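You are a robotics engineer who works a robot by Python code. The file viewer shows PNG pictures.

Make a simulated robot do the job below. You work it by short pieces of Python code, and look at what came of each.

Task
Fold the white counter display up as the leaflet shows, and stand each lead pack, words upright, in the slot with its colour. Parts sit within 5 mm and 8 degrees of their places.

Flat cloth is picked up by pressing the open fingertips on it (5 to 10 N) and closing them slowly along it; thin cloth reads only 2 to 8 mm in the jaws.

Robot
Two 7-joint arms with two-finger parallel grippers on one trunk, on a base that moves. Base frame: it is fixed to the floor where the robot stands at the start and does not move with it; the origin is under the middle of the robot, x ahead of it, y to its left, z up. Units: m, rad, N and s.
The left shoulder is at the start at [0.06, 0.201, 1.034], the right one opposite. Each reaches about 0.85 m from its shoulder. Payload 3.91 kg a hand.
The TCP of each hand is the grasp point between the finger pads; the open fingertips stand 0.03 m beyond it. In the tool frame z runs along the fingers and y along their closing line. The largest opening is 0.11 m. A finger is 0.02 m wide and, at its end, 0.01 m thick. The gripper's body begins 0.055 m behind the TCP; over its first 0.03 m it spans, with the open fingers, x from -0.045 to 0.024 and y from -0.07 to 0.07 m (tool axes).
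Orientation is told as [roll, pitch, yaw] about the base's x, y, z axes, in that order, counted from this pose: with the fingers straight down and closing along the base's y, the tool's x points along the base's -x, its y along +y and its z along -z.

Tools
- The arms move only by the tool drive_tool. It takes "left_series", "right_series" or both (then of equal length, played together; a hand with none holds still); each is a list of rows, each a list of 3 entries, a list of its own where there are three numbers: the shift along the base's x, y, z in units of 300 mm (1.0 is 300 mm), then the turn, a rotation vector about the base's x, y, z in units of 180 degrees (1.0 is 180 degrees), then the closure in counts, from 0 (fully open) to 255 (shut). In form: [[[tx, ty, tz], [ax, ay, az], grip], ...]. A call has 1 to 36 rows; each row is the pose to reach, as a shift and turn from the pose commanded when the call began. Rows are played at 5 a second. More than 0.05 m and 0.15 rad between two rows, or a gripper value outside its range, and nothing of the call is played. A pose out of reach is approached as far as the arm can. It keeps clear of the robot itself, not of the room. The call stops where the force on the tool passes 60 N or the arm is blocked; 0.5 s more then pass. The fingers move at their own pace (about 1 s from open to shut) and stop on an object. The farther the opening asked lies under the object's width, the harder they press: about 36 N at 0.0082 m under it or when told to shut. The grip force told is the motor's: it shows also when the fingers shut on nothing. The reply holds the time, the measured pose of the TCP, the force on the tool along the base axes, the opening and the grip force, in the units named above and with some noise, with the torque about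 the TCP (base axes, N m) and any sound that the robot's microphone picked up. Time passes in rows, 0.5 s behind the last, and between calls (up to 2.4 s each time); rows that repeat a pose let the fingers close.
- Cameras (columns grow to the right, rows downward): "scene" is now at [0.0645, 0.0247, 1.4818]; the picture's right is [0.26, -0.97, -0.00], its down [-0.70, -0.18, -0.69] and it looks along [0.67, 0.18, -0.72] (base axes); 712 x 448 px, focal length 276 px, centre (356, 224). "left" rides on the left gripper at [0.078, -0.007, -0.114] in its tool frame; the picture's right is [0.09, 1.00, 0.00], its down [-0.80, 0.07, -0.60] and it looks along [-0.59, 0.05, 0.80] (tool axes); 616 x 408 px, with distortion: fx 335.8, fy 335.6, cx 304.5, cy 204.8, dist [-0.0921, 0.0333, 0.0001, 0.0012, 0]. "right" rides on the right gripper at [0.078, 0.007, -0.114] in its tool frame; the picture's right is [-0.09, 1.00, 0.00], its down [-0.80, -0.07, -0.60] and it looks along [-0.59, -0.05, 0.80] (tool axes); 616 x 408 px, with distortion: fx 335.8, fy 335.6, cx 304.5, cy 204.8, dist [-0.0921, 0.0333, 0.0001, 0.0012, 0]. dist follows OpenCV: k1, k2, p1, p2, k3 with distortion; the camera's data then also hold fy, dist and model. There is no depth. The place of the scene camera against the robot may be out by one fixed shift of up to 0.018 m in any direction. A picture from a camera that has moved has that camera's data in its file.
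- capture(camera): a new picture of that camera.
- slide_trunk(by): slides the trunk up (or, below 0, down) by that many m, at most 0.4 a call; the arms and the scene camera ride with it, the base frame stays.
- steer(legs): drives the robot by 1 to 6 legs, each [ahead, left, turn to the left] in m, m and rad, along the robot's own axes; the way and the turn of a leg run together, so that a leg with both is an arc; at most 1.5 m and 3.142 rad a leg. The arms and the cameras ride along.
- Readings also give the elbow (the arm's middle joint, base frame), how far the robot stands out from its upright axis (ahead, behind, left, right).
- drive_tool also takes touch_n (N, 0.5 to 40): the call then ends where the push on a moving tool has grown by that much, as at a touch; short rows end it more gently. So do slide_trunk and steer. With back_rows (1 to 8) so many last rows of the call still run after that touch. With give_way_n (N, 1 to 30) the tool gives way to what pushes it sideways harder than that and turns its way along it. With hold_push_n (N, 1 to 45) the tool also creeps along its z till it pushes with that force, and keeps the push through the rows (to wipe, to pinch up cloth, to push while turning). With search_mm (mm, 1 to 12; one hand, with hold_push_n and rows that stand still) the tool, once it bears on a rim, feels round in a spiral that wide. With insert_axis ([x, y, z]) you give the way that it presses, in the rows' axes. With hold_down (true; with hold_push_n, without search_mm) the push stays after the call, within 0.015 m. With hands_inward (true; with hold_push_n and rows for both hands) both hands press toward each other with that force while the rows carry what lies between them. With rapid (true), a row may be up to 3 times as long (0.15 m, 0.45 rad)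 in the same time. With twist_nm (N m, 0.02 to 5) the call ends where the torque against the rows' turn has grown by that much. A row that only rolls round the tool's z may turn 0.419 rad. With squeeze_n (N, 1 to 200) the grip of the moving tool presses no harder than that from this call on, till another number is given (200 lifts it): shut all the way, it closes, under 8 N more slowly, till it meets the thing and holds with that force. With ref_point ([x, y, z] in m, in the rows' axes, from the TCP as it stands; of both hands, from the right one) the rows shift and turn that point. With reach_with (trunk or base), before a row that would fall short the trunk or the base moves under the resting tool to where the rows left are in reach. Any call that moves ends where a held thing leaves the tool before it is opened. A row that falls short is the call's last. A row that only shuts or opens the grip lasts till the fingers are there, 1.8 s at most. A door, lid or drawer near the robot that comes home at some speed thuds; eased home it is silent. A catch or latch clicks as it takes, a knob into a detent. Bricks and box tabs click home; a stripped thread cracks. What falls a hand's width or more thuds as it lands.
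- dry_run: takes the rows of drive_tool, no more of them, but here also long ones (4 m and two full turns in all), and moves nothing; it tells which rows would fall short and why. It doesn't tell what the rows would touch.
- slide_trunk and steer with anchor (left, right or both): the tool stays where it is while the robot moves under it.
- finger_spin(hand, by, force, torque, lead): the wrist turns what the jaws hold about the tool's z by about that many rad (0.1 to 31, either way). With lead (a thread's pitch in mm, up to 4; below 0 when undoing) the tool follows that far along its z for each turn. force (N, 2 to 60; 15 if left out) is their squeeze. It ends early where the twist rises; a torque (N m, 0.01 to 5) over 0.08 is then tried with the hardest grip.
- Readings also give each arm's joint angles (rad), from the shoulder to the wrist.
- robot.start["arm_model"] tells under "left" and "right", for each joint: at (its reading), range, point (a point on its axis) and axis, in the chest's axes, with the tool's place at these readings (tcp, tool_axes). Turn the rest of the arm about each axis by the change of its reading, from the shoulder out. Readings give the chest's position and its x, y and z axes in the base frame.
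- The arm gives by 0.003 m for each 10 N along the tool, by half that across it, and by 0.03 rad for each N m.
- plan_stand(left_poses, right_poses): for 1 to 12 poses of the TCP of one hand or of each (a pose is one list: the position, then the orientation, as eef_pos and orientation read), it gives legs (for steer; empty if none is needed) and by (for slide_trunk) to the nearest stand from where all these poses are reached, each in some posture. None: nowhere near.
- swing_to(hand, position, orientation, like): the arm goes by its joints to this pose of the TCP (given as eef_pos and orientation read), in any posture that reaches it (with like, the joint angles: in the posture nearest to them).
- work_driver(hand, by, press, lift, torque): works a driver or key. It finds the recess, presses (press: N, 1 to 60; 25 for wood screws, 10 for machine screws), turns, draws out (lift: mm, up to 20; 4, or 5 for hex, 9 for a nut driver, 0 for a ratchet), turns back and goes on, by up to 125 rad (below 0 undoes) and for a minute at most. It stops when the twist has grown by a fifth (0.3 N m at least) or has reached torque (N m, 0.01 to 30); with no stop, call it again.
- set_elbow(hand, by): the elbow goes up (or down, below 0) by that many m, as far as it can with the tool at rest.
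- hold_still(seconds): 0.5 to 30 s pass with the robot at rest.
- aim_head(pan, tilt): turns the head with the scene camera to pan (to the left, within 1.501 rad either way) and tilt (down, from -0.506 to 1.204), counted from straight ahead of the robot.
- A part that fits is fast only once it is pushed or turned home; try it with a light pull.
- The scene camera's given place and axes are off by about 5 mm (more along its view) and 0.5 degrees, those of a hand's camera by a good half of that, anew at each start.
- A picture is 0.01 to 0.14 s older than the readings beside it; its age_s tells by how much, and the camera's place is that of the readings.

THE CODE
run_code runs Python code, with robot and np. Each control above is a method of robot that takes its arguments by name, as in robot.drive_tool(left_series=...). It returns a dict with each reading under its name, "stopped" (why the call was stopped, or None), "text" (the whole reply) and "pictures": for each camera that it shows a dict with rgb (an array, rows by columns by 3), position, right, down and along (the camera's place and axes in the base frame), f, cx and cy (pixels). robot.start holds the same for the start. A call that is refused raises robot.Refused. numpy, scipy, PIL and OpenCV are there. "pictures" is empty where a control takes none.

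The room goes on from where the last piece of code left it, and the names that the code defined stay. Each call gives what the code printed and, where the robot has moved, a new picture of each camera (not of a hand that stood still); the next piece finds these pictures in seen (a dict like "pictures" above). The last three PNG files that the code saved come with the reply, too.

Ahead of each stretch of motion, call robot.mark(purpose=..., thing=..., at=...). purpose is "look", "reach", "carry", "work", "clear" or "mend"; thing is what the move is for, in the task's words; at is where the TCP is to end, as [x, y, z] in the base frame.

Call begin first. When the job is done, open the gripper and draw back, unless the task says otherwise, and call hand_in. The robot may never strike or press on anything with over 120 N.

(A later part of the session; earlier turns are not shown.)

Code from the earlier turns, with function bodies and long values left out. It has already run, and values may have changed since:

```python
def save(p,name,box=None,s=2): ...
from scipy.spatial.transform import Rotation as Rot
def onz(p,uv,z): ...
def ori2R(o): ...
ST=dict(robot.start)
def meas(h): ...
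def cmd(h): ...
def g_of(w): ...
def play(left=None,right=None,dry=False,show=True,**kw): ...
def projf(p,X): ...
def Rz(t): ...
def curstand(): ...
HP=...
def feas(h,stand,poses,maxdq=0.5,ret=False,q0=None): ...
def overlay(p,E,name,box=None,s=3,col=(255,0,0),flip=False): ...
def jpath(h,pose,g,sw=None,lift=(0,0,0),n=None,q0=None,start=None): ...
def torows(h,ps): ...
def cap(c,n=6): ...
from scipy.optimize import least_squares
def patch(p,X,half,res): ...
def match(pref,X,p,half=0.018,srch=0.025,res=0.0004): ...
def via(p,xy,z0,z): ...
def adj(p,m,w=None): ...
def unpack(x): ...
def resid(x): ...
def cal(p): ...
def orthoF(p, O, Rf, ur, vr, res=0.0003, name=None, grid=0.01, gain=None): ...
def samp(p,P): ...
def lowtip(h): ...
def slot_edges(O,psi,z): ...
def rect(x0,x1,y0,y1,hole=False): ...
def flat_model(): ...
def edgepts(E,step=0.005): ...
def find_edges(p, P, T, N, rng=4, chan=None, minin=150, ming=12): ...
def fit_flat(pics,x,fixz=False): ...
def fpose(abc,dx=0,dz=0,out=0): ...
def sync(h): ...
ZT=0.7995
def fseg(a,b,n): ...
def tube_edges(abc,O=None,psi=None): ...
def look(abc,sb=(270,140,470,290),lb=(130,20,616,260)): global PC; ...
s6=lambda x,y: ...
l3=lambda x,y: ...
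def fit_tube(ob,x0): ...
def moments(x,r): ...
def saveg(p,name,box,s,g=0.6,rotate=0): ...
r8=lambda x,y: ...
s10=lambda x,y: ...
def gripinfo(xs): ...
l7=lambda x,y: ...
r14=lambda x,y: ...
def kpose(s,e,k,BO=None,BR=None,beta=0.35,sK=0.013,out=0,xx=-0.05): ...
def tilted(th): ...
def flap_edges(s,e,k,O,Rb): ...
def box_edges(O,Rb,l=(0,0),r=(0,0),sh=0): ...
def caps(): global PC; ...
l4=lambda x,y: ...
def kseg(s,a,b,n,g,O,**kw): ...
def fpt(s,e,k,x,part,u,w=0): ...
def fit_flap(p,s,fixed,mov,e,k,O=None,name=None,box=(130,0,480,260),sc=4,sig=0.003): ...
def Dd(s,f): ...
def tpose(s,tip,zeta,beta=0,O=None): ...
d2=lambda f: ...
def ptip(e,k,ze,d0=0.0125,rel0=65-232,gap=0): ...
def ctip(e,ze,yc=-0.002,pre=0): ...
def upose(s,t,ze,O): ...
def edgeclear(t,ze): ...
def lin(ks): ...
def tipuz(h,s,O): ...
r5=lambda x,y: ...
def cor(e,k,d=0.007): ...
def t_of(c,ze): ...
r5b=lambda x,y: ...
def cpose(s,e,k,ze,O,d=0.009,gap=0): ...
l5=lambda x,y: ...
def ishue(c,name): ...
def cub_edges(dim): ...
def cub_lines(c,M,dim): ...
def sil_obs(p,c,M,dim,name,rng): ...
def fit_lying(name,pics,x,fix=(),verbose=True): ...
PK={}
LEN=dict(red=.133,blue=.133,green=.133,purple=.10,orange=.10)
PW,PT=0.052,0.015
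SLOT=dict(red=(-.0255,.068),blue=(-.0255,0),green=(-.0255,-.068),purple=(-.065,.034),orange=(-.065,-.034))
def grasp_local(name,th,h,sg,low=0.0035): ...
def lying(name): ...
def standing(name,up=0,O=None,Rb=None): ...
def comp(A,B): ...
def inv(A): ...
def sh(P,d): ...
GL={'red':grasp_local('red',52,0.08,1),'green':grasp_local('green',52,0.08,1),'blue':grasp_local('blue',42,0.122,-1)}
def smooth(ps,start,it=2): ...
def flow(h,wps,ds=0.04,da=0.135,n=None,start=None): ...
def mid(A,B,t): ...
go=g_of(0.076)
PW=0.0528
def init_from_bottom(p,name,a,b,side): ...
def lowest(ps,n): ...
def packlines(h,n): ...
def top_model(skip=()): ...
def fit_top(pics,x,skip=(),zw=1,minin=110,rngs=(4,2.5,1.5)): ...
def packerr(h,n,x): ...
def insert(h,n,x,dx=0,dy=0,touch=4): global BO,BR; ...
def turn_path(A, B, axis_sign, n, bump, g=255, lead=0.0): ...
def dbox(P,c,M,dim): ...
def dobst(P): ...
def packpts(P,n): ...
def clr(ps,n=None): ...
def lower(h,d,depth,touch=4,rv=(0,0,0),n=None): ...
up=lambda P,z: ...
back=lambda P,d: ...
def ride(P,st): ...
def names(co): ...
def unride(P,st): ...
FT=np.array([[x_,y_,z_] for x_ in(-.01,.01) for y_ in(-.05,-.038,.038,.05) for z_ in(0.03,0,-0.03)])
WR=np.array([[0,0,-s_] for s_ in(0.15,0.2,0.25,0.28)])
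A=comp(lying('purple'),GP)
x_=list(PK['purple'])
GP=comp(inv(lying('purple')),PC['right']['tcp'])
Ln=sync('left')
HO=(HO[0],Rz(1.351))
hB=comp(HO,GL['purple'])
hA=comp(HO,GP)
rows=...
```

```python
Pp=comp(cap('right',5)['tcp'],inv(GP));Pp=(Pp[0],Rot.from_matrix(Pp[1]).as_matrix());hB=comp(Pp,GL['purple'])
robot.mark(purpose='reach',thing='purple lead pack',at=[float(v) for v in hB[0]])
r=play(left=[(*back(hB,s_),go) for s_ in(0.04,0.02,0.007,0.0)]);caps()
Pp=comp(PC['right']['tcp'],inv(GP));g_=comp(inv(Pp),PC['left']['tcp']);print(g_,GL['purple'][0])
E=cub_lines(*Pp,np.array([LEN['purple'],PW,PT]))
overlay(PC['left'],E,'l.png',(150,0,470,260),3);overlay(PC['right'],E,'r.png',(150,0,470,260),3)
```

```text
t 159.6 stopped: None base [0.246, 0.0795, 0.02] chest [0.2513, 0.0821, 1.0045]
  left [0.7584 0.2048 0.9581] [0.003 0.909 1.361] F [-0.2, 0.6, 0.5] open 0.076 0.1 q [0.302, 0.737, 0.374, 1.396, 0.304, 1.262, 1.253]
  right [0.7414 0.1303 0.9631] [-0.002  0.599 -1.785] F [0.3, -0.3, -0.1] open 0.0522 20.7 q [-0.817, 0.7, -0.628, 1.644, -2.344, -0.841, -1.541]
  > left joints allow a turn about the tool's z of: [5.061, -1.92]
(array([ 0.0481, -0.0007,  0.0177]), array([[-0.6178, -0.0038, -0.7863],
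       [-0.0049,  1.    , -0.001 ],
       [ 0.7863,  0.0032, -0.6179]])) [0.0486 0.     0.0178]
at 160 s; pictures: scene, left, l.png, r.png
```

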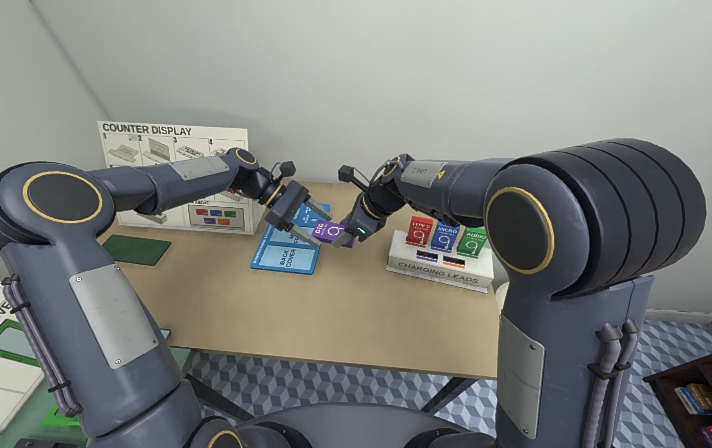

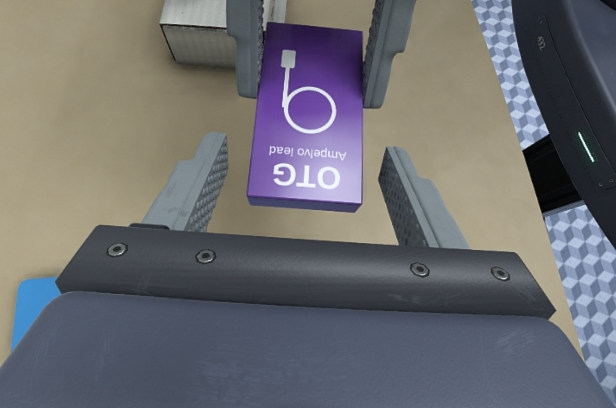

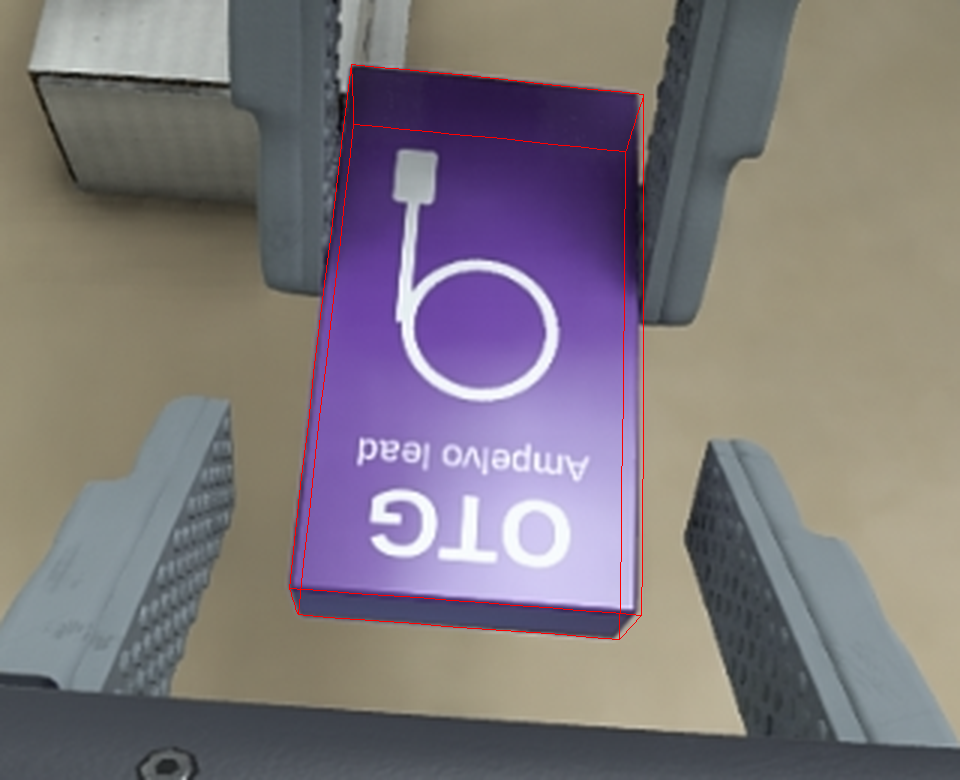

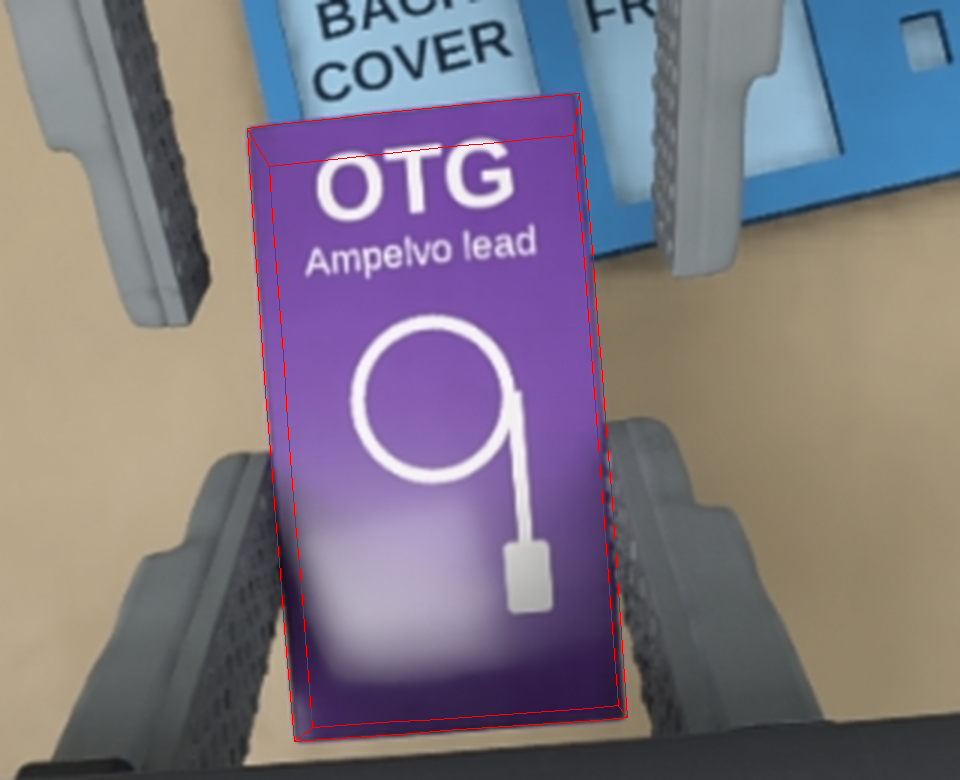

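```python
r=play(left=[(hB[0],hB[1],255)],squeeze_n=20)
RP=(np.array([0.705,-0.32,0.99]),ori2R([0,1.17,-1.80]))
if 0.049<ST['left_opening']<0.054:
    robot.mark(purpose='clear',thing='purple lead pack',at=[float(v) for v in RP[0]])
    Rn=cmd('right')
    r=play(right=[(Rn[0],Rn[1],go),(*back(Rn,0.012),go),(*back(Rn,0.035),go)]);caps()
def fit6(name,pics,P):
    c,M=P;dd=np.array([LEN[name],PW,PT])
    for rng in(5,2.5,1.5):
        ob=[(p,sil_obs(p,c,M,dd,name,rng)) for p in pics];ob=[o for o in ob if o[1]]
        def f(x):
            M2=Rot.from_rotvec(x[3:]).as_matrix()@M;return np.concatenate([((projf(p,U*dd@M2.T+c+x[:3])-uv)*n).sum(1) for p,(U,uv,n) in ob]+[x[:3]*30,x[3:]*10])
        s=least_squares(f,np.zeros(6),loss='cauchy',f_scale=0.5,x_scale=[.001]*3+[.01]*3);c=c+s.x[:3];M=Rot.from_rotvec(s.x[3:]).as_matrix()@M
    print('fit6',P[1].T@(c-P[0]),Rot.from_matrix(P[1].T@M).as_rotvec(),round(float(np.median(np.abs(s.fun))),2),[len(o[1][0]) for o in ob]);return c,M
P_=comp(PC['left']['tcp'],inv(GL['purple']))
f1=fit6('purple',[PC['left']],P_);f2=fit6('purple',[PC['right']],P_);f3=fit6('purple',[PC['left'],PC['right']],P_)
E=cub_lines(*f3,np.array([LEN['purple'],PW,PT]))
overlay(PC['left'],E,'l.png',(150,0,470,260),3);overlay(PC['right'],E,'r.png',(150,0,470,260),3)
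```

```text
t 161.5 stopped: None base [0.246, 0.0795, 0.02] chest [0.2513, 0.0821, 1.0045]
  left [0.7581 0.2044 0.9577] [0.009 0.914 1.364] F [-0.5, -0.9, 0.7] open 0.0522 21.1 q [0.304, 0.738, 0.374, 1.396, 0.307, 1.264, 1.251]
  right [0.7424 0.1312 0.9635] [ 0.     0.599 -1.785] F [-0.5, -0.9, -1.1] open 0.0519 19.2 q [-0.817, 0.7, -0.628, 1.646, -2.344, -0.84, -1.541]
  > left_mean force: [-0.24, -0.32, 0.15]
  > right_mean force: [0.39, 0.3, -0.35]
  > left joints allow a turn about the tool's z of: [5.061, -1.92]
t 163.6 stopped: None base [0.246, 0.0795, 0.02] chest [0.2513, 0.082, 1.0045]
  left [0.7571 0.2049 0.9575] [0.005 0.913 1.362] F [0.0, -0.2, 0.6] open 0.0527 21.9 q [0.304, 0.738, 0.374, 1.396, 0.305, 1.264, 1.251]
  right [0.7373 0.1124 0.9911] [-0.002  0.599 -1.786] F [-0.1, -0.2, 0.7] open 0.0758 0.0 q [-0.841, 0.627, -0.672, 1.646, -2.405, -0.904, -1.501]
  > right joints allow a turn about the tool's z of: [4.712, -1.745]
fit6 [-0.0011  0.0001 -0.0024] [-0.0053  0.0173  0.0003] 0.1 [71]
fit6 [-0.0006  0.0007 -0.0022] [-0.016  -0.0533 -0.0011] 0.21 [75]
fit6 [-0.0011  0.0003 -0.0006] [-0.0109 -0.0272  0.0059] 0.23 [70, 70]
at 164 s; pictures: scene, right, left, l.png, r.png
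```

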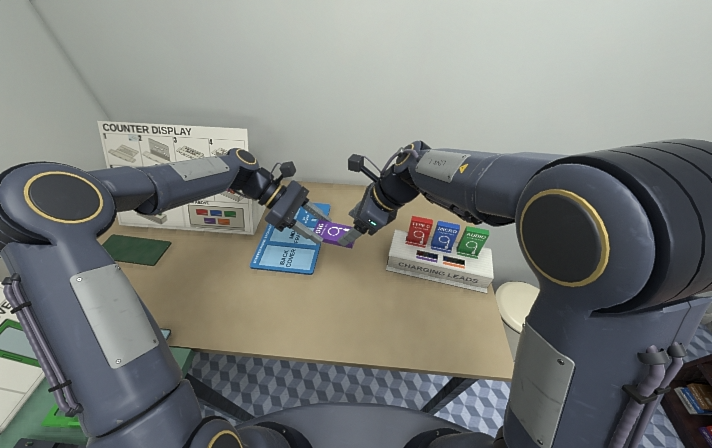

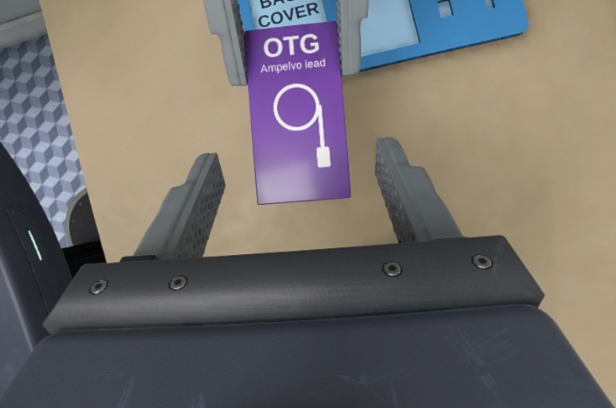

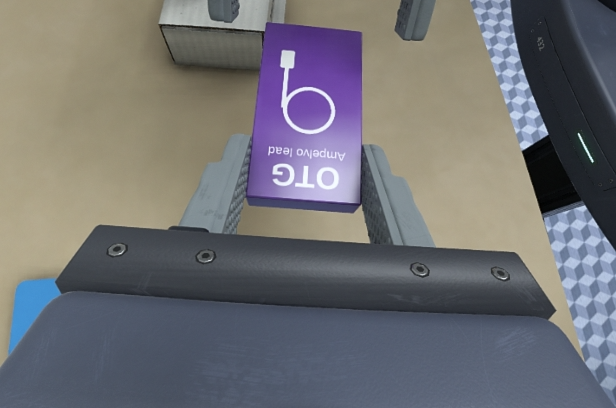

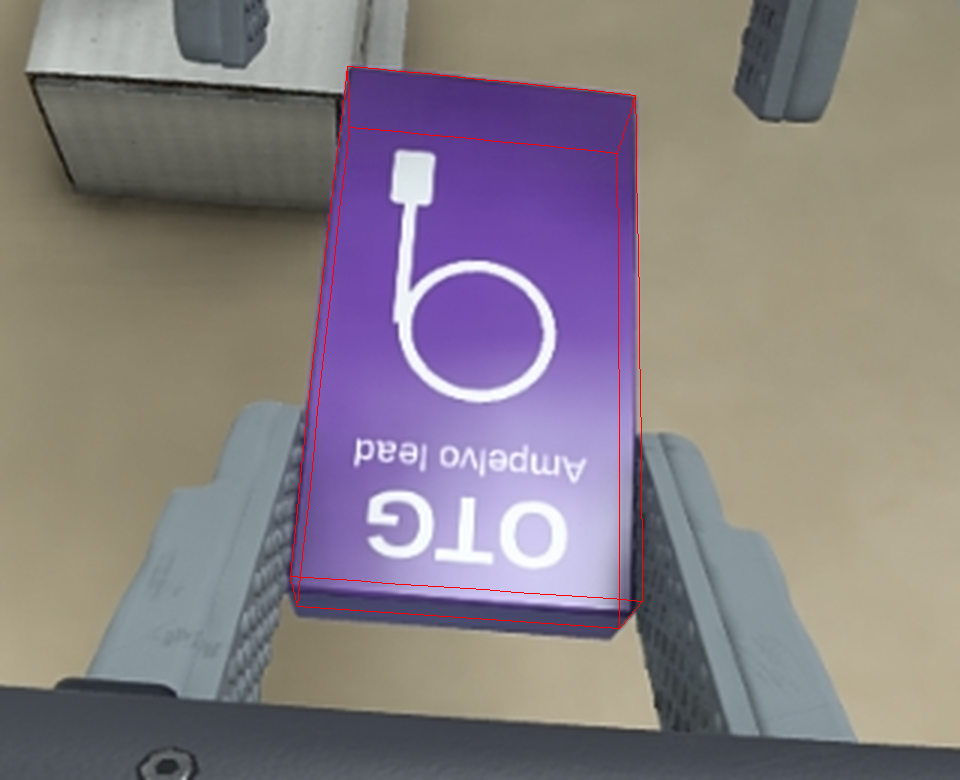

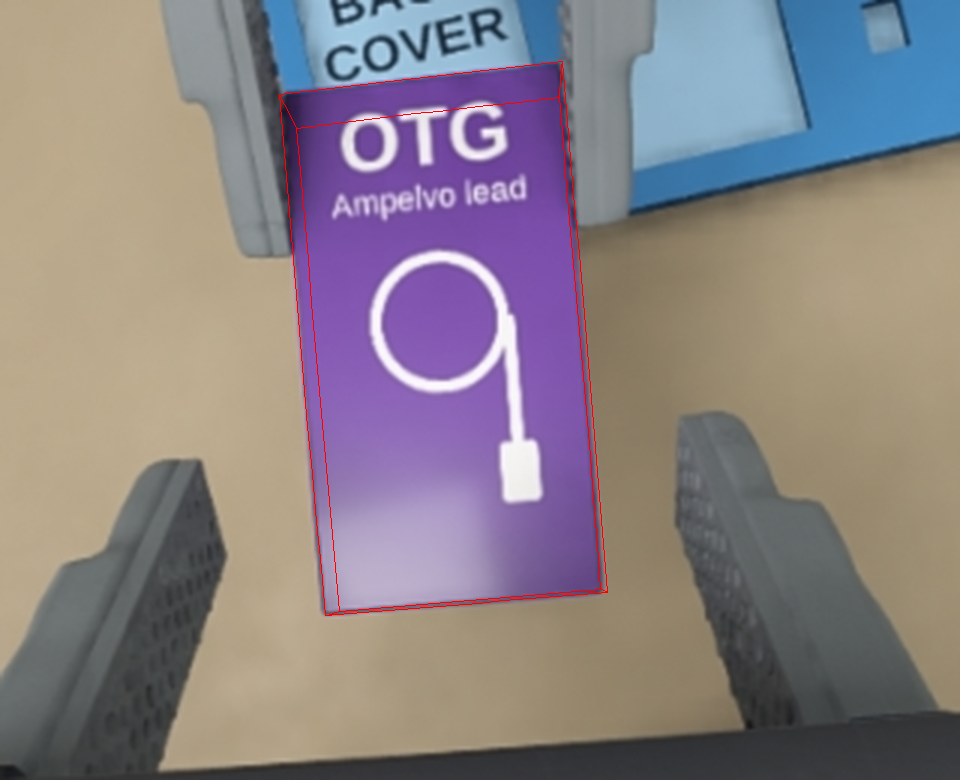

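```python
GL['purple']=(GL['purple'][0]+[0.001,0,0.002],GL['purple'][1])
BO=np.array([0.8225,-0.1263,0.801]);BR=Rz(-0.212)
Ip=comp(standing('purple'),GL['purple']);Ln=cmd('left');Rn=cmd('right')
rl=[(*Ln,255)]+turn_path(Ln,up(Ip,0.078),0,17,[-0.025,0,0.012])+[(*up(Ip,z_),255) for z_ in(0.067,0.059,0.0555)]
rr=turn_path(Rn,RP,0,13,[-0.01,0,0.025],g=go)
rr2=rr+[rr[-1]]*(len(rl)-len(rr))
ALL=np.r_[FT,HP,WR]
from scipy.spatial.distance import cdist
print(clr(rl),clr(rl,'purple'),clr(rr),[int(1000*dobst(p[0]+FT@p[1].T).min()) for p in rr])
dm=[int(1000*cdist(np.r_[a_[0]+ALL@a_[1].T,packpts(a_,'purple')],b_[0]+ALL@b_[1].T).min()) for a_,b_ in zip(rl,rr2)];print(dm)
print(max(np.linalg.norm(Rot.from_matrix(b_[1]@a_[1].T).as_rotvec()) for a_,b_ in zip(rl,rl[1:])))
r=play(left=rl,right=rr,dry=True)
if 'every row' in r['text'] and min(clr(rl,'purple')[:-3])>15 and min(dm)>15:
    robot.mark(purpose='carry',thing='purple lead pack',at=[float(v) for v in Ip[0]])
    r=play(left=rl,right=rr);caps()
    xt=fit_top([PC['left']],[*BO,-0.212]);packerr('left','purple',xt)
    xr=fit_top([PC['right']],[*BO,-0.212]);packerr('left','purple',xr)
```

```text
[154, 158, 158, 159, 161, 163, 166, 171, 162, 155, 148, 140, 135, 129, 126, 123, 122, 121, 113, 107, 104] [110, 105, 98, 93, 88, 83, 77, 70, 62, 53, 43, 34, 27, 22, 22, 23, 25, 24, 17, 9, 5] [97, 97, 96, 92, 88, 82, 75, 74, 86, 108, 134, 159, 187] [116, 95, 77, 68, 65, 62, 57, 53, 48, 43, 51, 74, 102]
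[42, 53, 67, 79, 89, 102, 117, 134, 152, 172, 193, 215, 238, 225, 205, 184, 165, 147, 146, 146, 146]
0.12825244526761748
every row is in reach
t 168.9 stopped: None base [0.246, 0.0795, 0.02] chest [0.2515, 0.082, 1.0043]
  left [ 0.7462 -0.0757  0.9589] [-0.006 -0.664 -0.201] F [0.7, -0.1, -0.4] open 0.0527 21.6 q [-0.923, 0.873, -0.096, 1.508, -0.93, 0.649, 1.26]
  right [ 0.705  -0.3204  0.9899] [ 0.001  1.166 -1.799] F [-0.3, 0.2, 0.2] open 0.0758 0.0 q [0.428, 0.641, -0.621, 1.276, -2.154, -1.892, -2.382]
  > left joints allow a turn about the tool's z of: [4.363, -3.142]
  > right joints allow a turn about the tool's z of: [5.411, -0.698]
top [ 0.8234 -0.1267  0.8012 -0.2091] 0.16 98
bottom-slot [-0.0002 -0.0003  0.0079] rot [-0.0035 -0.0023  0.0008]
top [ 0.8225 -0.1262  0.8014 -0.2131] 0.3 111
bottom-slot [ 0.0007 -0.0008  0.0077] rot [-0.0035 -0.0023  0.0048]
at 169 s; pictures: scene, right, left
```

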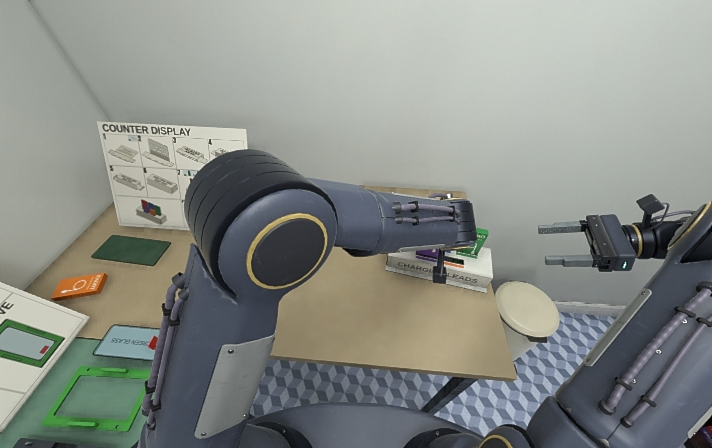

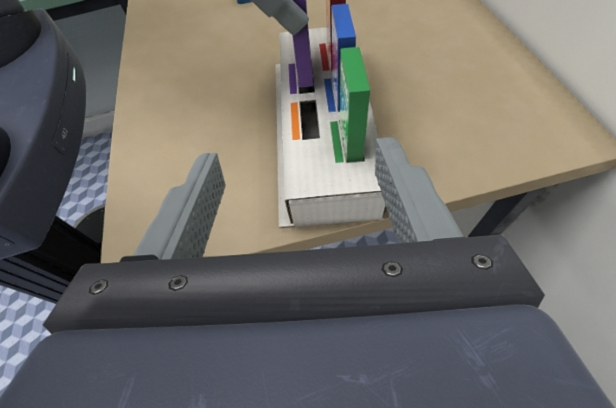

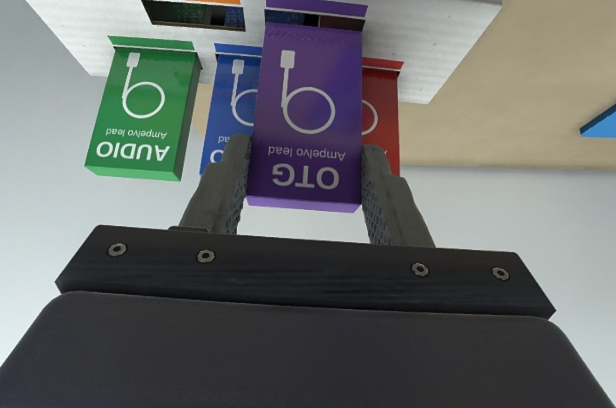

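```python
def slotl(x,n):
    x0,y0=SLOT[n];P=np.array([[x0-.009,y0-.028,.0507],[x0+.009,y0-.028,.0507],[x0+.009,y0+.028,.0507],[x0-.009,y0+.028,.0507]])@Rz(x[3]).T+x[:3];return np.array([[P[i],P[(i+1)%4]] for i in range(4)])
overlay(PC['left'],np.r_[packlines('left','purple'),slotl(xt,'purple'),slotl(xt,'orange')],'l.png',(220,0,400,90),7)
overlay(PC['right'],np.r_[packlines('left','purple'),slotl(xr,'purple'),slotl(xr,'orange')],'r.png',(260,0,360,145),8)
save(PC['scene'],'s.png',(30,250,130,320),9)
print(onz(PC['scene'],(79,285),ZT+PT))
try: PK['orange']=fit_lying('orange',[PC['scene']],[*onz(PC['scene'],(79,285),ZT+PT)[:2],ZT+PT,-1.31,0.098,PW,PT],fix=(2,4,5,6))
except Exception as e: print(e)
```

```text
[0.6455 0.7944 0.8145]
orange [ 0.6466  0.7975  0.8145 -1.305   0.098   0.0528  0.015 ] 0.13 [105]
at 169 s; pictures: l.png, r.png, s.png
```

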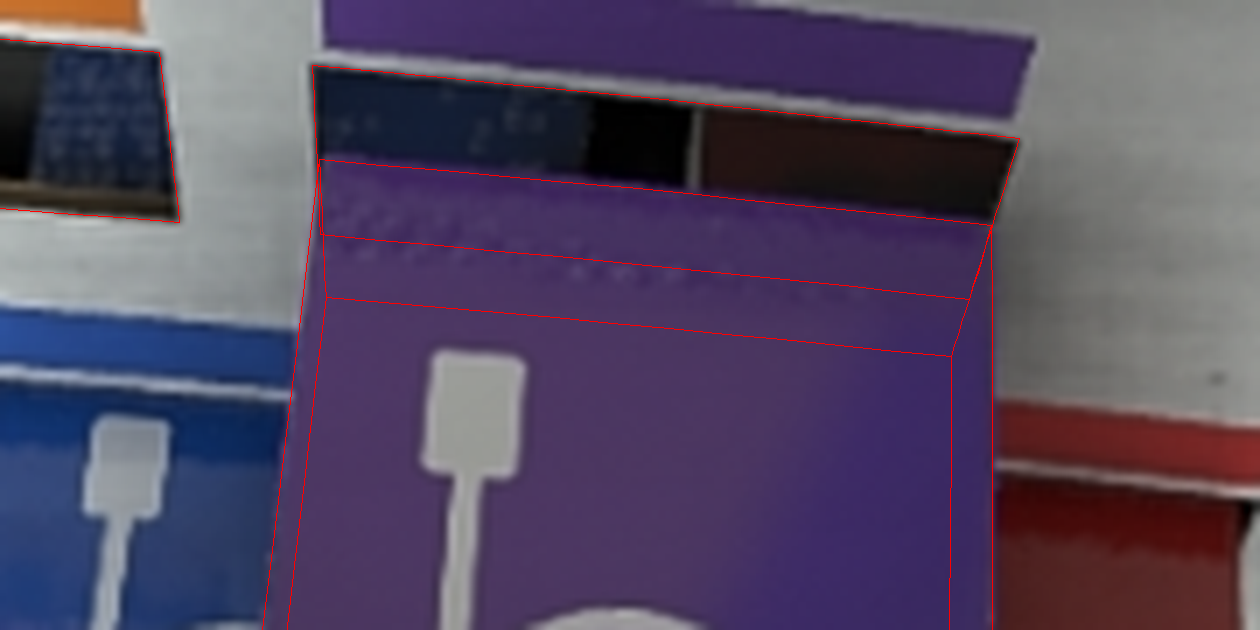

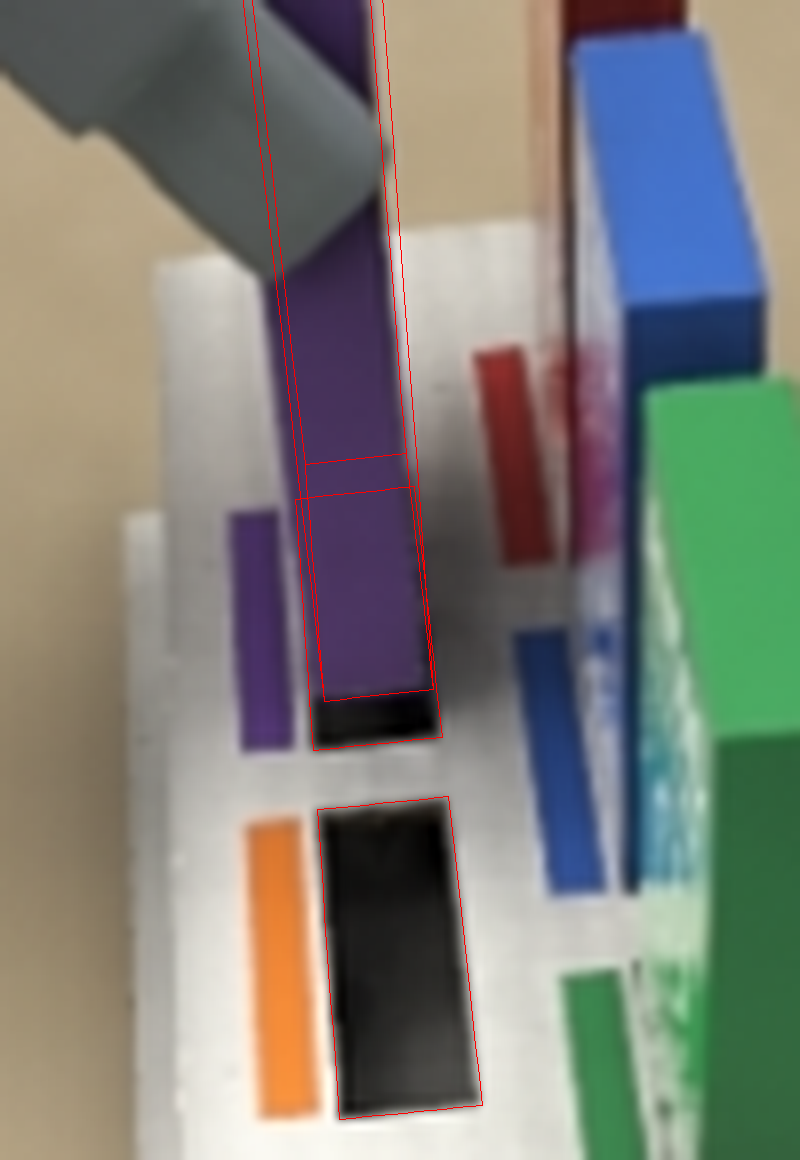

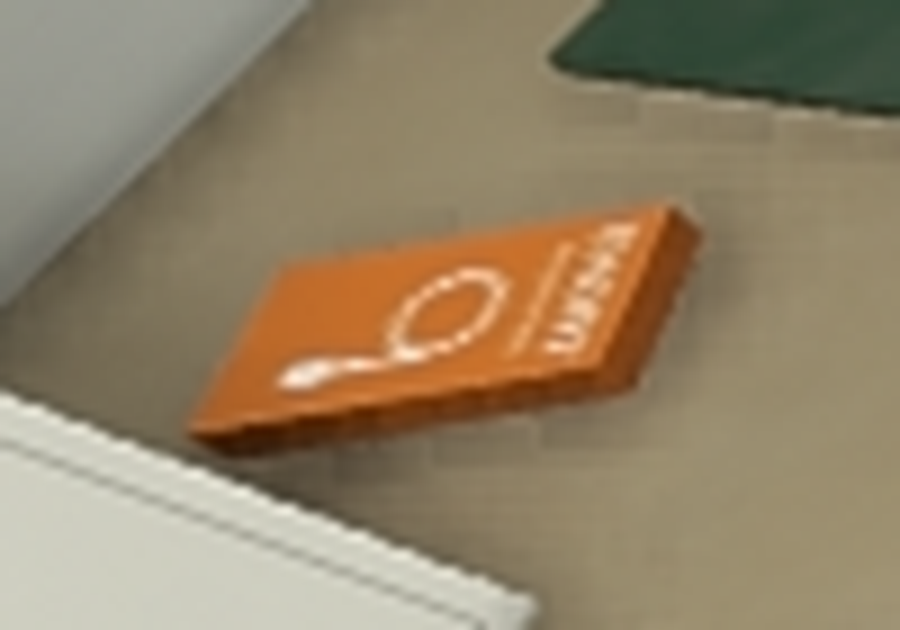

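```python
d=lower('left',[0.0005,0.0003,0],0.057)
saveg(PC['right'],'r.png',(240,0,400,240),4)
```

```text
!! left off by 0.0044 0.005
t 173.0 stopped: stopped in row 17 (left hand): the force on the tool changed by as much as was asked; the commanded pose now lies on the row's line, as far along as the tool got base [0.246, 0.0795, 0.02] chest [0.2515, 0.0819, 1.0042]
  left [ 0.7478 -0.0764  0.9017] [-0.003 -0.663 -0.202] F [0.5, -0.2, 0.0] open 0.0527 21.6 q [-0.956, 0.976, -0.187, 1.553, -1.007, 0.511, 1.403]
  right [ 0.705  -0.3206  0.9898] [ 0.003  1.166 -1.799] F [-1.1, -0.7, 0.6] open 0.0758 0.0 q [0.428, 0.641, -0.621, 1.276, -2.154, -1.892, -2.382]
  > left joints allow a turn about the tool's z of: [4.538, -3.142]
  > stopped in row 17 (left hand): the force on the tool changed by as much as was asked; the commanded pose now lies on the row's line, as far along as the tool got
went down 0.057269966455160026
at 173 s; pictures: scene, left, r.png
```

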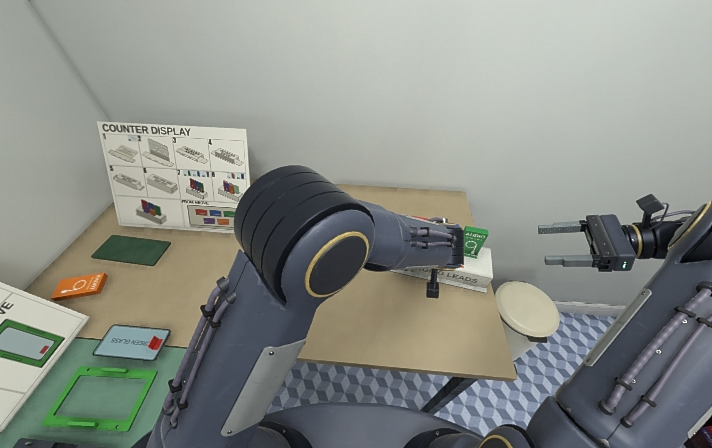

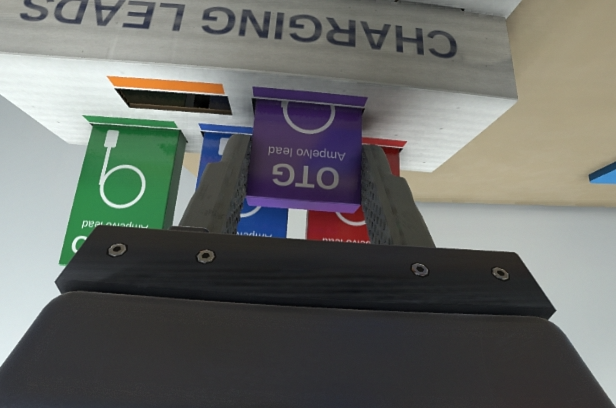

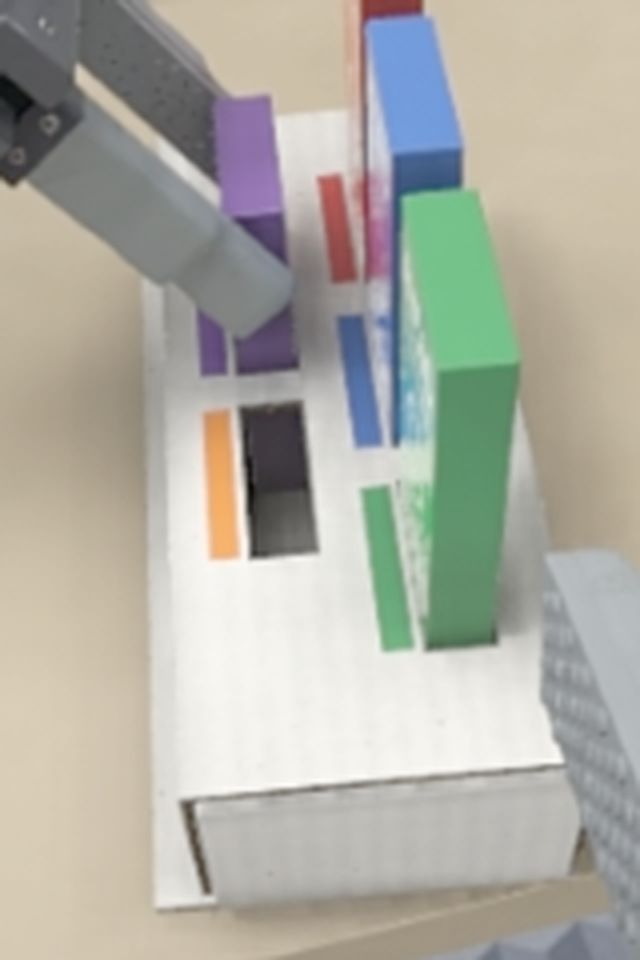

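```python
PLACED=['red','blue','green','purple']
GL['orange']=grasp_local('orange',52,0.075,1,low=0.003);Ao=comp(lying('orange'),GL['orange'])
L0=sync('left');g62=g_of(0.062)
pre=up(back(Ao,0.04),0.015)
rows=[(L0[0],L0[1],g62)]+[(*back(L0,s_),g62) for s_ in(0.008,0.025,0.05)]
tp=turn_path(back(L0,0.05),up(back(Ao,0.10),0.035),0,19,[-0.025,0,0.035],g=go)
rows+=tp+[(*up(back(Ao,0.065),0.024),go),(*pre,go)]
print(clr(rows),[int(1000*dobst(p[0]+FT@p[1].T).min()) for p in rows]);print(max(np.linalg.norm(b_[0]-a_[0]) for a_,b_ in zip(rows,rows[1:])))
s_,Q=feas('left',curstand(),[p[:2] for p in rows]+[Ao],ret=True,q0=np.array(ST['left_joint angles']));print(s_,np.round(Q[::5],2))
r=play(left=rows+[(*Ao,go)],dry=True)
if 'every row' in r['text'] and min(clr(rows))>25:
    robot.mark(purpose='clear',thing='purple lead pack',at=[float(v) for v in rows[3][0]])
    r=play(left=rows[:4],show=False)
    robot.mark(purpose='reach',thing='orange lead pack',at=[float(v) for v in Ao[0]])
    r=play(left=rows[4:]);caps()
    xo=fit_lying('orange',[PC['left']],list(PK['orange']),fix=(2,6))
    saveg(PC['right'],'r.png',(240,0,400,240),4)
```

```text
[61, 68, 85, 110, 133, 144, 149, 156, 170, 183, 186, 184, 180, 172, 164, 157, 151, 145, 139, 134, 130, 127, 124, 91, 67] [10, 10, 10, 29, 52, 68, 91, 106, 122, 122, 120, 118, 115, 111, 108, 105, 103, 101, 99, 99, 98, 98, 99, 67, 42]
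0.04509177951513512
0.664489534350508 [[-0.85  0.97 -0.03  1.55 -1.17  0.59  1.48 12.  ]
 [-1.12  0.7  -0.38  1.78 -0.68  0.63  0.94  0.  ]
 [-0.65  0.39 -0.12  1.97 -0.87  0.96  0.42 16.  ]
 [-0.33  0.34 -0.26  1.95 -1.    1.05 -0.26 16.  ]
 [ 0.21  0.5  -0.12  1.67 -1.26  1.14 -0.81 16.  ]
 [ 0.64  0.81 -0.    1.36 -1.53  1.03 -0.96 16.  ]]
every row is in reach
  > left joints allow a turn about the tool's z of: [4.538, -3.142]
t 180.0 stopped: None base [0.246, 0.0795, 0.02] chest [0.2515, 0.0832, 1.0036]
  left [0.668  0.7185 0.8667] [-0.005  0.907 -1.313] F [0.2, -0.9, 0.3] open 0.0755 0.0 q [0.25, 0.771, -0.494, 1.438, -1.196, 0.874, -1.045]
  right [ 0.7035 -0.3191  0.9893] [ 0.003  1.164 -1.799] F [-0.3, 0.3, -0.4] open 0.0758 0.0 q [0.429, 0.642, -0.621, 1.274, -2.154, -1.894, -2.384]
  > left joints allow a turn about the tool's z of: [1.92, -5.411]
orange [ 0.6468  0.7981  0.8145 -1.3013  0.0972  0.0524  0.015 ] 0.06 [108]
at 180 s; pictures: scene, left, r.png
```

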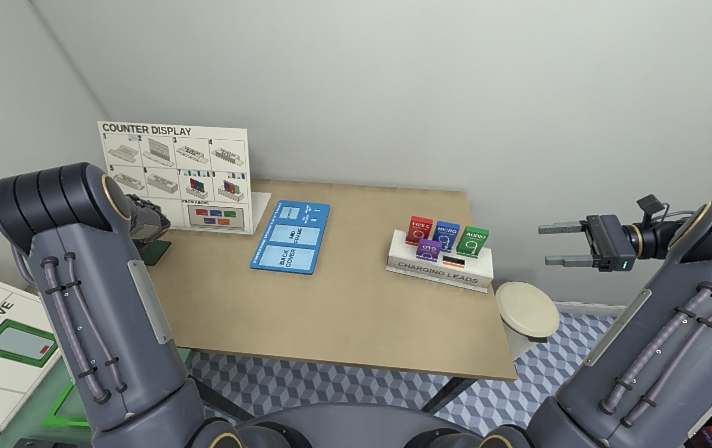

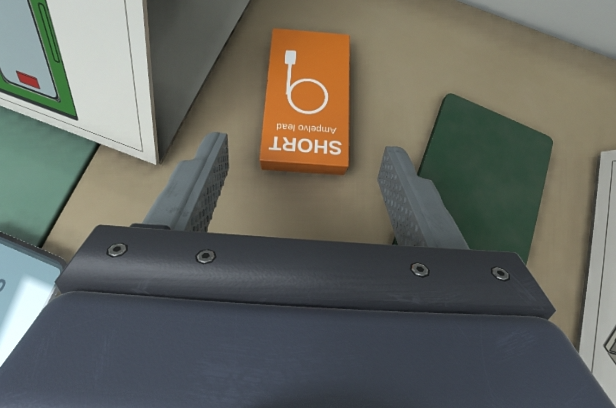

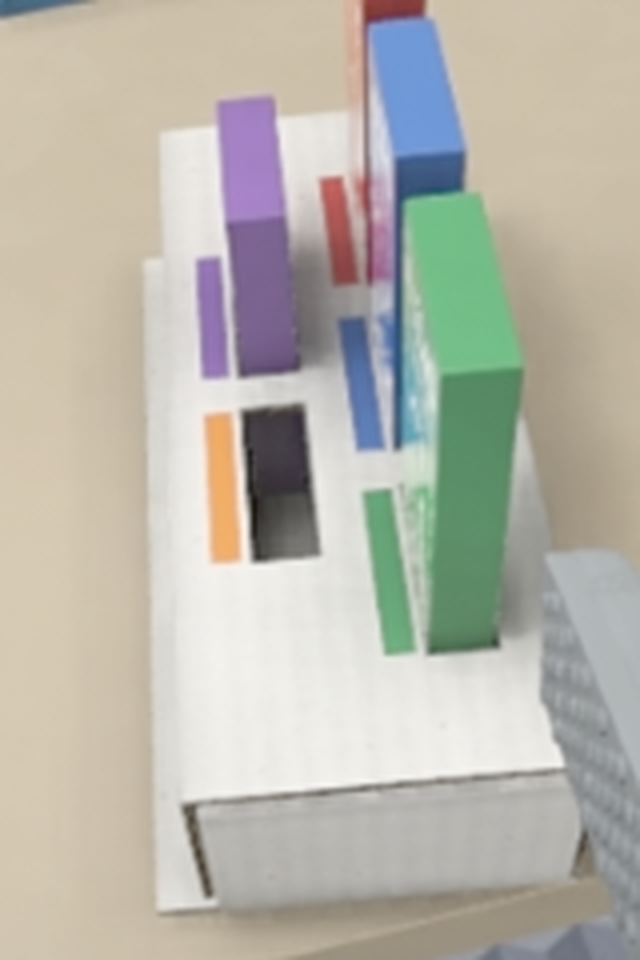

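```python
print(onz(PC['left'],(158,163),ZT),onz(PC['left'],(420,175),ZT))
PK['orange']=np.array([xo[0],xo[1],ZT+PT,xo[3],0.098,PW,PT]);Ao=comp(lying('orange'),GL['orange'])
r=play(left=[(*up(back(Ao,s_),s_*0.37),go) for s_ in(0.025,0.012,0.004,0.0)]);caps()
xo=fit_lying('orange',[PC['left']],list(PK['orange']),fix=(2,6));xo2=fit_lying('orange',[PC['left']],list(PK['orange']),fix=(4,5,6))
print(Ao[0],PC['left']['tcp'][0],comp(inv((np.array([xo[0],xo[1],ZT+PT/2]),Rz(xo[3]))),PC['left']['tcp']),GL['orange'][0])
```

```text
[0.5724 0.7268 0.7995] [0.7326 0.7753 0.7995]
t 181.1 stopped: None base [0.246, 0.0795, 0.02] chest [0.2516, 0.0834, 1.0036]
  left [0.6601 0.7485 0.8266] [-0.005  0.906 -1.311] F [-0.6, -0.7, 0.3] open 0.0755 0.0 q [0.337, 0.864, -0.503, 1.37, -1.208, 0.794, -1.025]
  right [ 0.7035 -0.319   0.9894] [ 0.003  1.164 -1.799] F [0.3, -0.1, 0.5] open 0.0758 0.0 q [0.429, 0.642, -0.621, 1.274, -2.154, -1.894, -2.384]
  > left joints allow a turn about the tool's z of: [1.92, -5.411]
orange [ 0.6462  0.7998  0.8145 -1.3019  0.0969  0.0522  0.015 ] 0.09 [108]
orange [ 0.646   0.8008  0.8129 -1.3019  0.098   0.0528  0.015 ] 0.1 [108]
[0.66   0.7503 0.8288] [0.6603 0.7496 0.8264] (array([0.0521, 0.0003, 0.0194]), array([[-0.6175,  0.0056, -0.7866],
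       [ 0.0064,  1.    ,  0.0021],
       [ 0.7866, -0.0038, -0.6175]])) [0.0496 0.     0.0218]
at 181 s; pictures: scene, left
```

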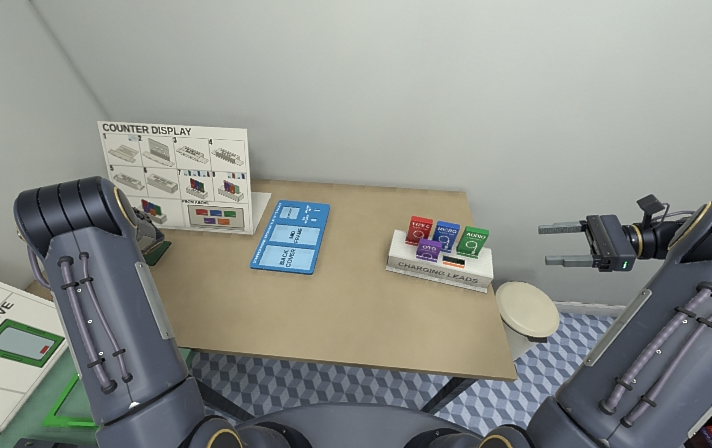

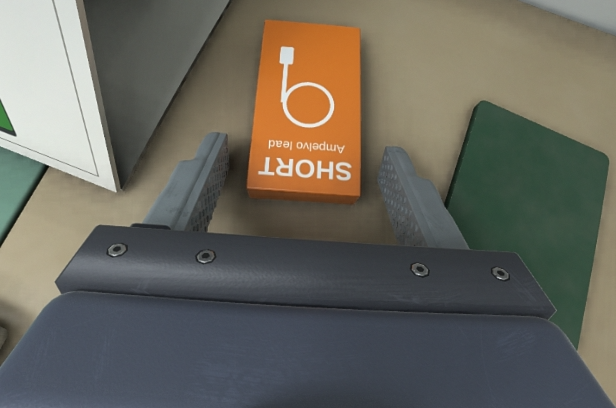

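```python
r=play(left=[(Ao[0],Ao[1],255)],squeeze_n=20);caps()
xo2=fit_lying('orange',[PC['left']],list(xo2),fix=(4,5,6))
GL['orange']=comp(inv((np.array([xo2[0],xo2[1],xo2[2]-PT/2]),Rz(xo2[3]))),PC['left']['tcp']);GL['orange']=(GL['orange'][0],Rot.from_matrix(GL['orange'][1]).as_matrix());print(GL['orange'])
BO=np.array([0.8234,-0.1267,0.8012]);BR=Rz(-0.210)
Io=comp(standing('orange'),GL['orange'])
a0=(*up(Ao,0.008),255);a1=(Ao[0]+[0.002,-0.01,0.035],Ao[1],255);a2=(Ao[0]+[0.004,-0.035,0.065],Ao[1],255)
fr=lambda dx,z:(Io[0]+BR@[-dx,0,0]+[0,0,z],Io[1],255)
tp=turn_path(a2[:2],(fr(0.05,0.088)[0]+BR@[0,0.025,0],Io[1]),0,22,[-0.015,0,0.05])
rows=[a0,a1,a2]+tp+[(fr(0.034,0.082)[0]+BR@[0,0.005,0],Io[1],255),fr(0.016,0.074),fr(0.004,0.065),fr(0,0.058),fr(0,0.0545)]
print(clr(rows),clr(rows,'orange'),[int(1000*dobst(p[0]+FT@p[1].T).min()) for p in rows],max(np.linalg.norm(b_[0]-a_[0]) for a_,b_ in zip(rows,rows[1:])))
Rn=meas('right');dm=[int(1000*cdist(a_[0]+ALL@a_[1].T,Rn[0]+ALL@Rn[1].T).min()) for a_ in rows[-7:]+[Io]];print(dm)
r=play(left=rows+[(*Io,255)],dry=True)
if 0.049<ST['left_opening']<0.054 and 'every row' in r['text'] and min(clr(rows,'orange')[1:-3])>12:
    robot.mark(purpose='carry',thing='orange lead pack',at=[float(v) for v in Io[0]])
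    r=play(left=rows);caps()
    xt=fit_top([PC['left']],[*BO,-0.21]);packerr('left','orange',xt)
    xr=fit_top([PC['right']],[0.8225,-0.1262,0.8014,-0.2131]);packerr('left','orange',xr)
    overlay(PC['left'],np.r_[packlines('left','orange'),slotl(xt,'purple'),slotl(xt,'orange')],'l.png',(230,0,430,90),6)
    overlay(PC['right'],np.r_[packlines('left','orange'),slotl(xr,'green'),slotl(xr,'orange')],'r.png',(265,20,375,170),8)
```

```text
t 182.7 stopped: None base [0.246, 0.0795, 0.02] chest [0.2515, 0.0832, 1.0036]
  left [0.6599 0.7485 0.8269] [-0.004  0.91  -1.302] F [-0.1, 0.1, 2.4] open 0.0521 17.6 q [0.337, 0.867, -0.503, 1.365, -1.204, 0.801, -1.021]
  right [ 0.7035 -0.3191  0.9893] [ 0.003  1.164 -1.799] F [0.4, -0.9, -0.3] open 0.0758 0.0 q [0.429, 0.642, -0.621, 1.274, -2.154, -1.894, -2.384]
  > left_mean force: [0.08, 0.02, 0.35]
  > right_mean force: [0.02, -0.12, 0.36]
  > left joints allow a turn about the tool's z of: [1.92, -5.411]
orange [ 0.6454  0.799   0.8139 -1.3004  0.098   0.0528  0.015 ] 0.3 [105]
(array([0.0533, 0.0004, 0.0215]), array([[-0.6156, -0.0038, -0.788 ],
       [ 0.0012,  1.    , -0.0058],
       [ 0.788 , -0.0045, -0.6156]]))
[35, 62, 92, 119, 133, 144, 153, 161, 169, 175, 182, 188, 194, 200, 206, 207, 207, 200, 185, 175, 172, 171, 168, 165, 163, 149, 132, 117, 110, 107] [8, 35, 65, 86, 94, 98, 101, 101, 101, 100, 98, 96, 94, 92, 89, 87, 86, 84, 83, 83, 79, 66, 53, 44, 35, 21, 15, 15, 8, 4] [10, 37, 67, 91, 102, 110, 116, 120, 124, 127, 130, 132, 135, 137, 139, 140, 142, 143, 139, 128, 109, 97, 90, 88, 81, 67, 49, 35, 28, 27] 0.047135784441717093
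[152, 122, 98, 85, 80, 78, 78, 78]
every row is in reach
t 189.7 stopped: None base [0.246, 0.0795, 0.02] chest [0.2525, 0.0819, 1.0043]
  left [ 0.7323 -0.1426  0.9603] [-0.005 -0.661 -0.211] F [0.1, 0.2, -0.2] open 0.0522 20.8 q [-0.995, 0.997, -0.056, 1.321, -0.873, 0.759, 1.253]
  right [ 0.7056 -0.3206  0.991 ] [ 0.003  1.166 -1.799] F [0.4, -0.3, -0.1] open 0.0758 0.0 q [0.428, 0.641, -0.621, 1.278, -2.154, -1.892, -2.382]
  > left joints allow a turn about the tool's z of: [4.363, -2.793]
top [ 0.8225 -0.1263  0.8021 -0.2094] 0.12 66
bottom-slot [ 0.0001 -0.0007  0.0045] rot [ 0.0002  0.0022 -0.0027]
top [ 0.8196 -0.1401  0.8176 -0.2126] 0.77 59
bottom-slot [ 0.0002  0.0132 -0.011 ] rot [0.0002 0.0022 0.0005]
at 190 s; pictures: scene, left, l.png, r.png
```

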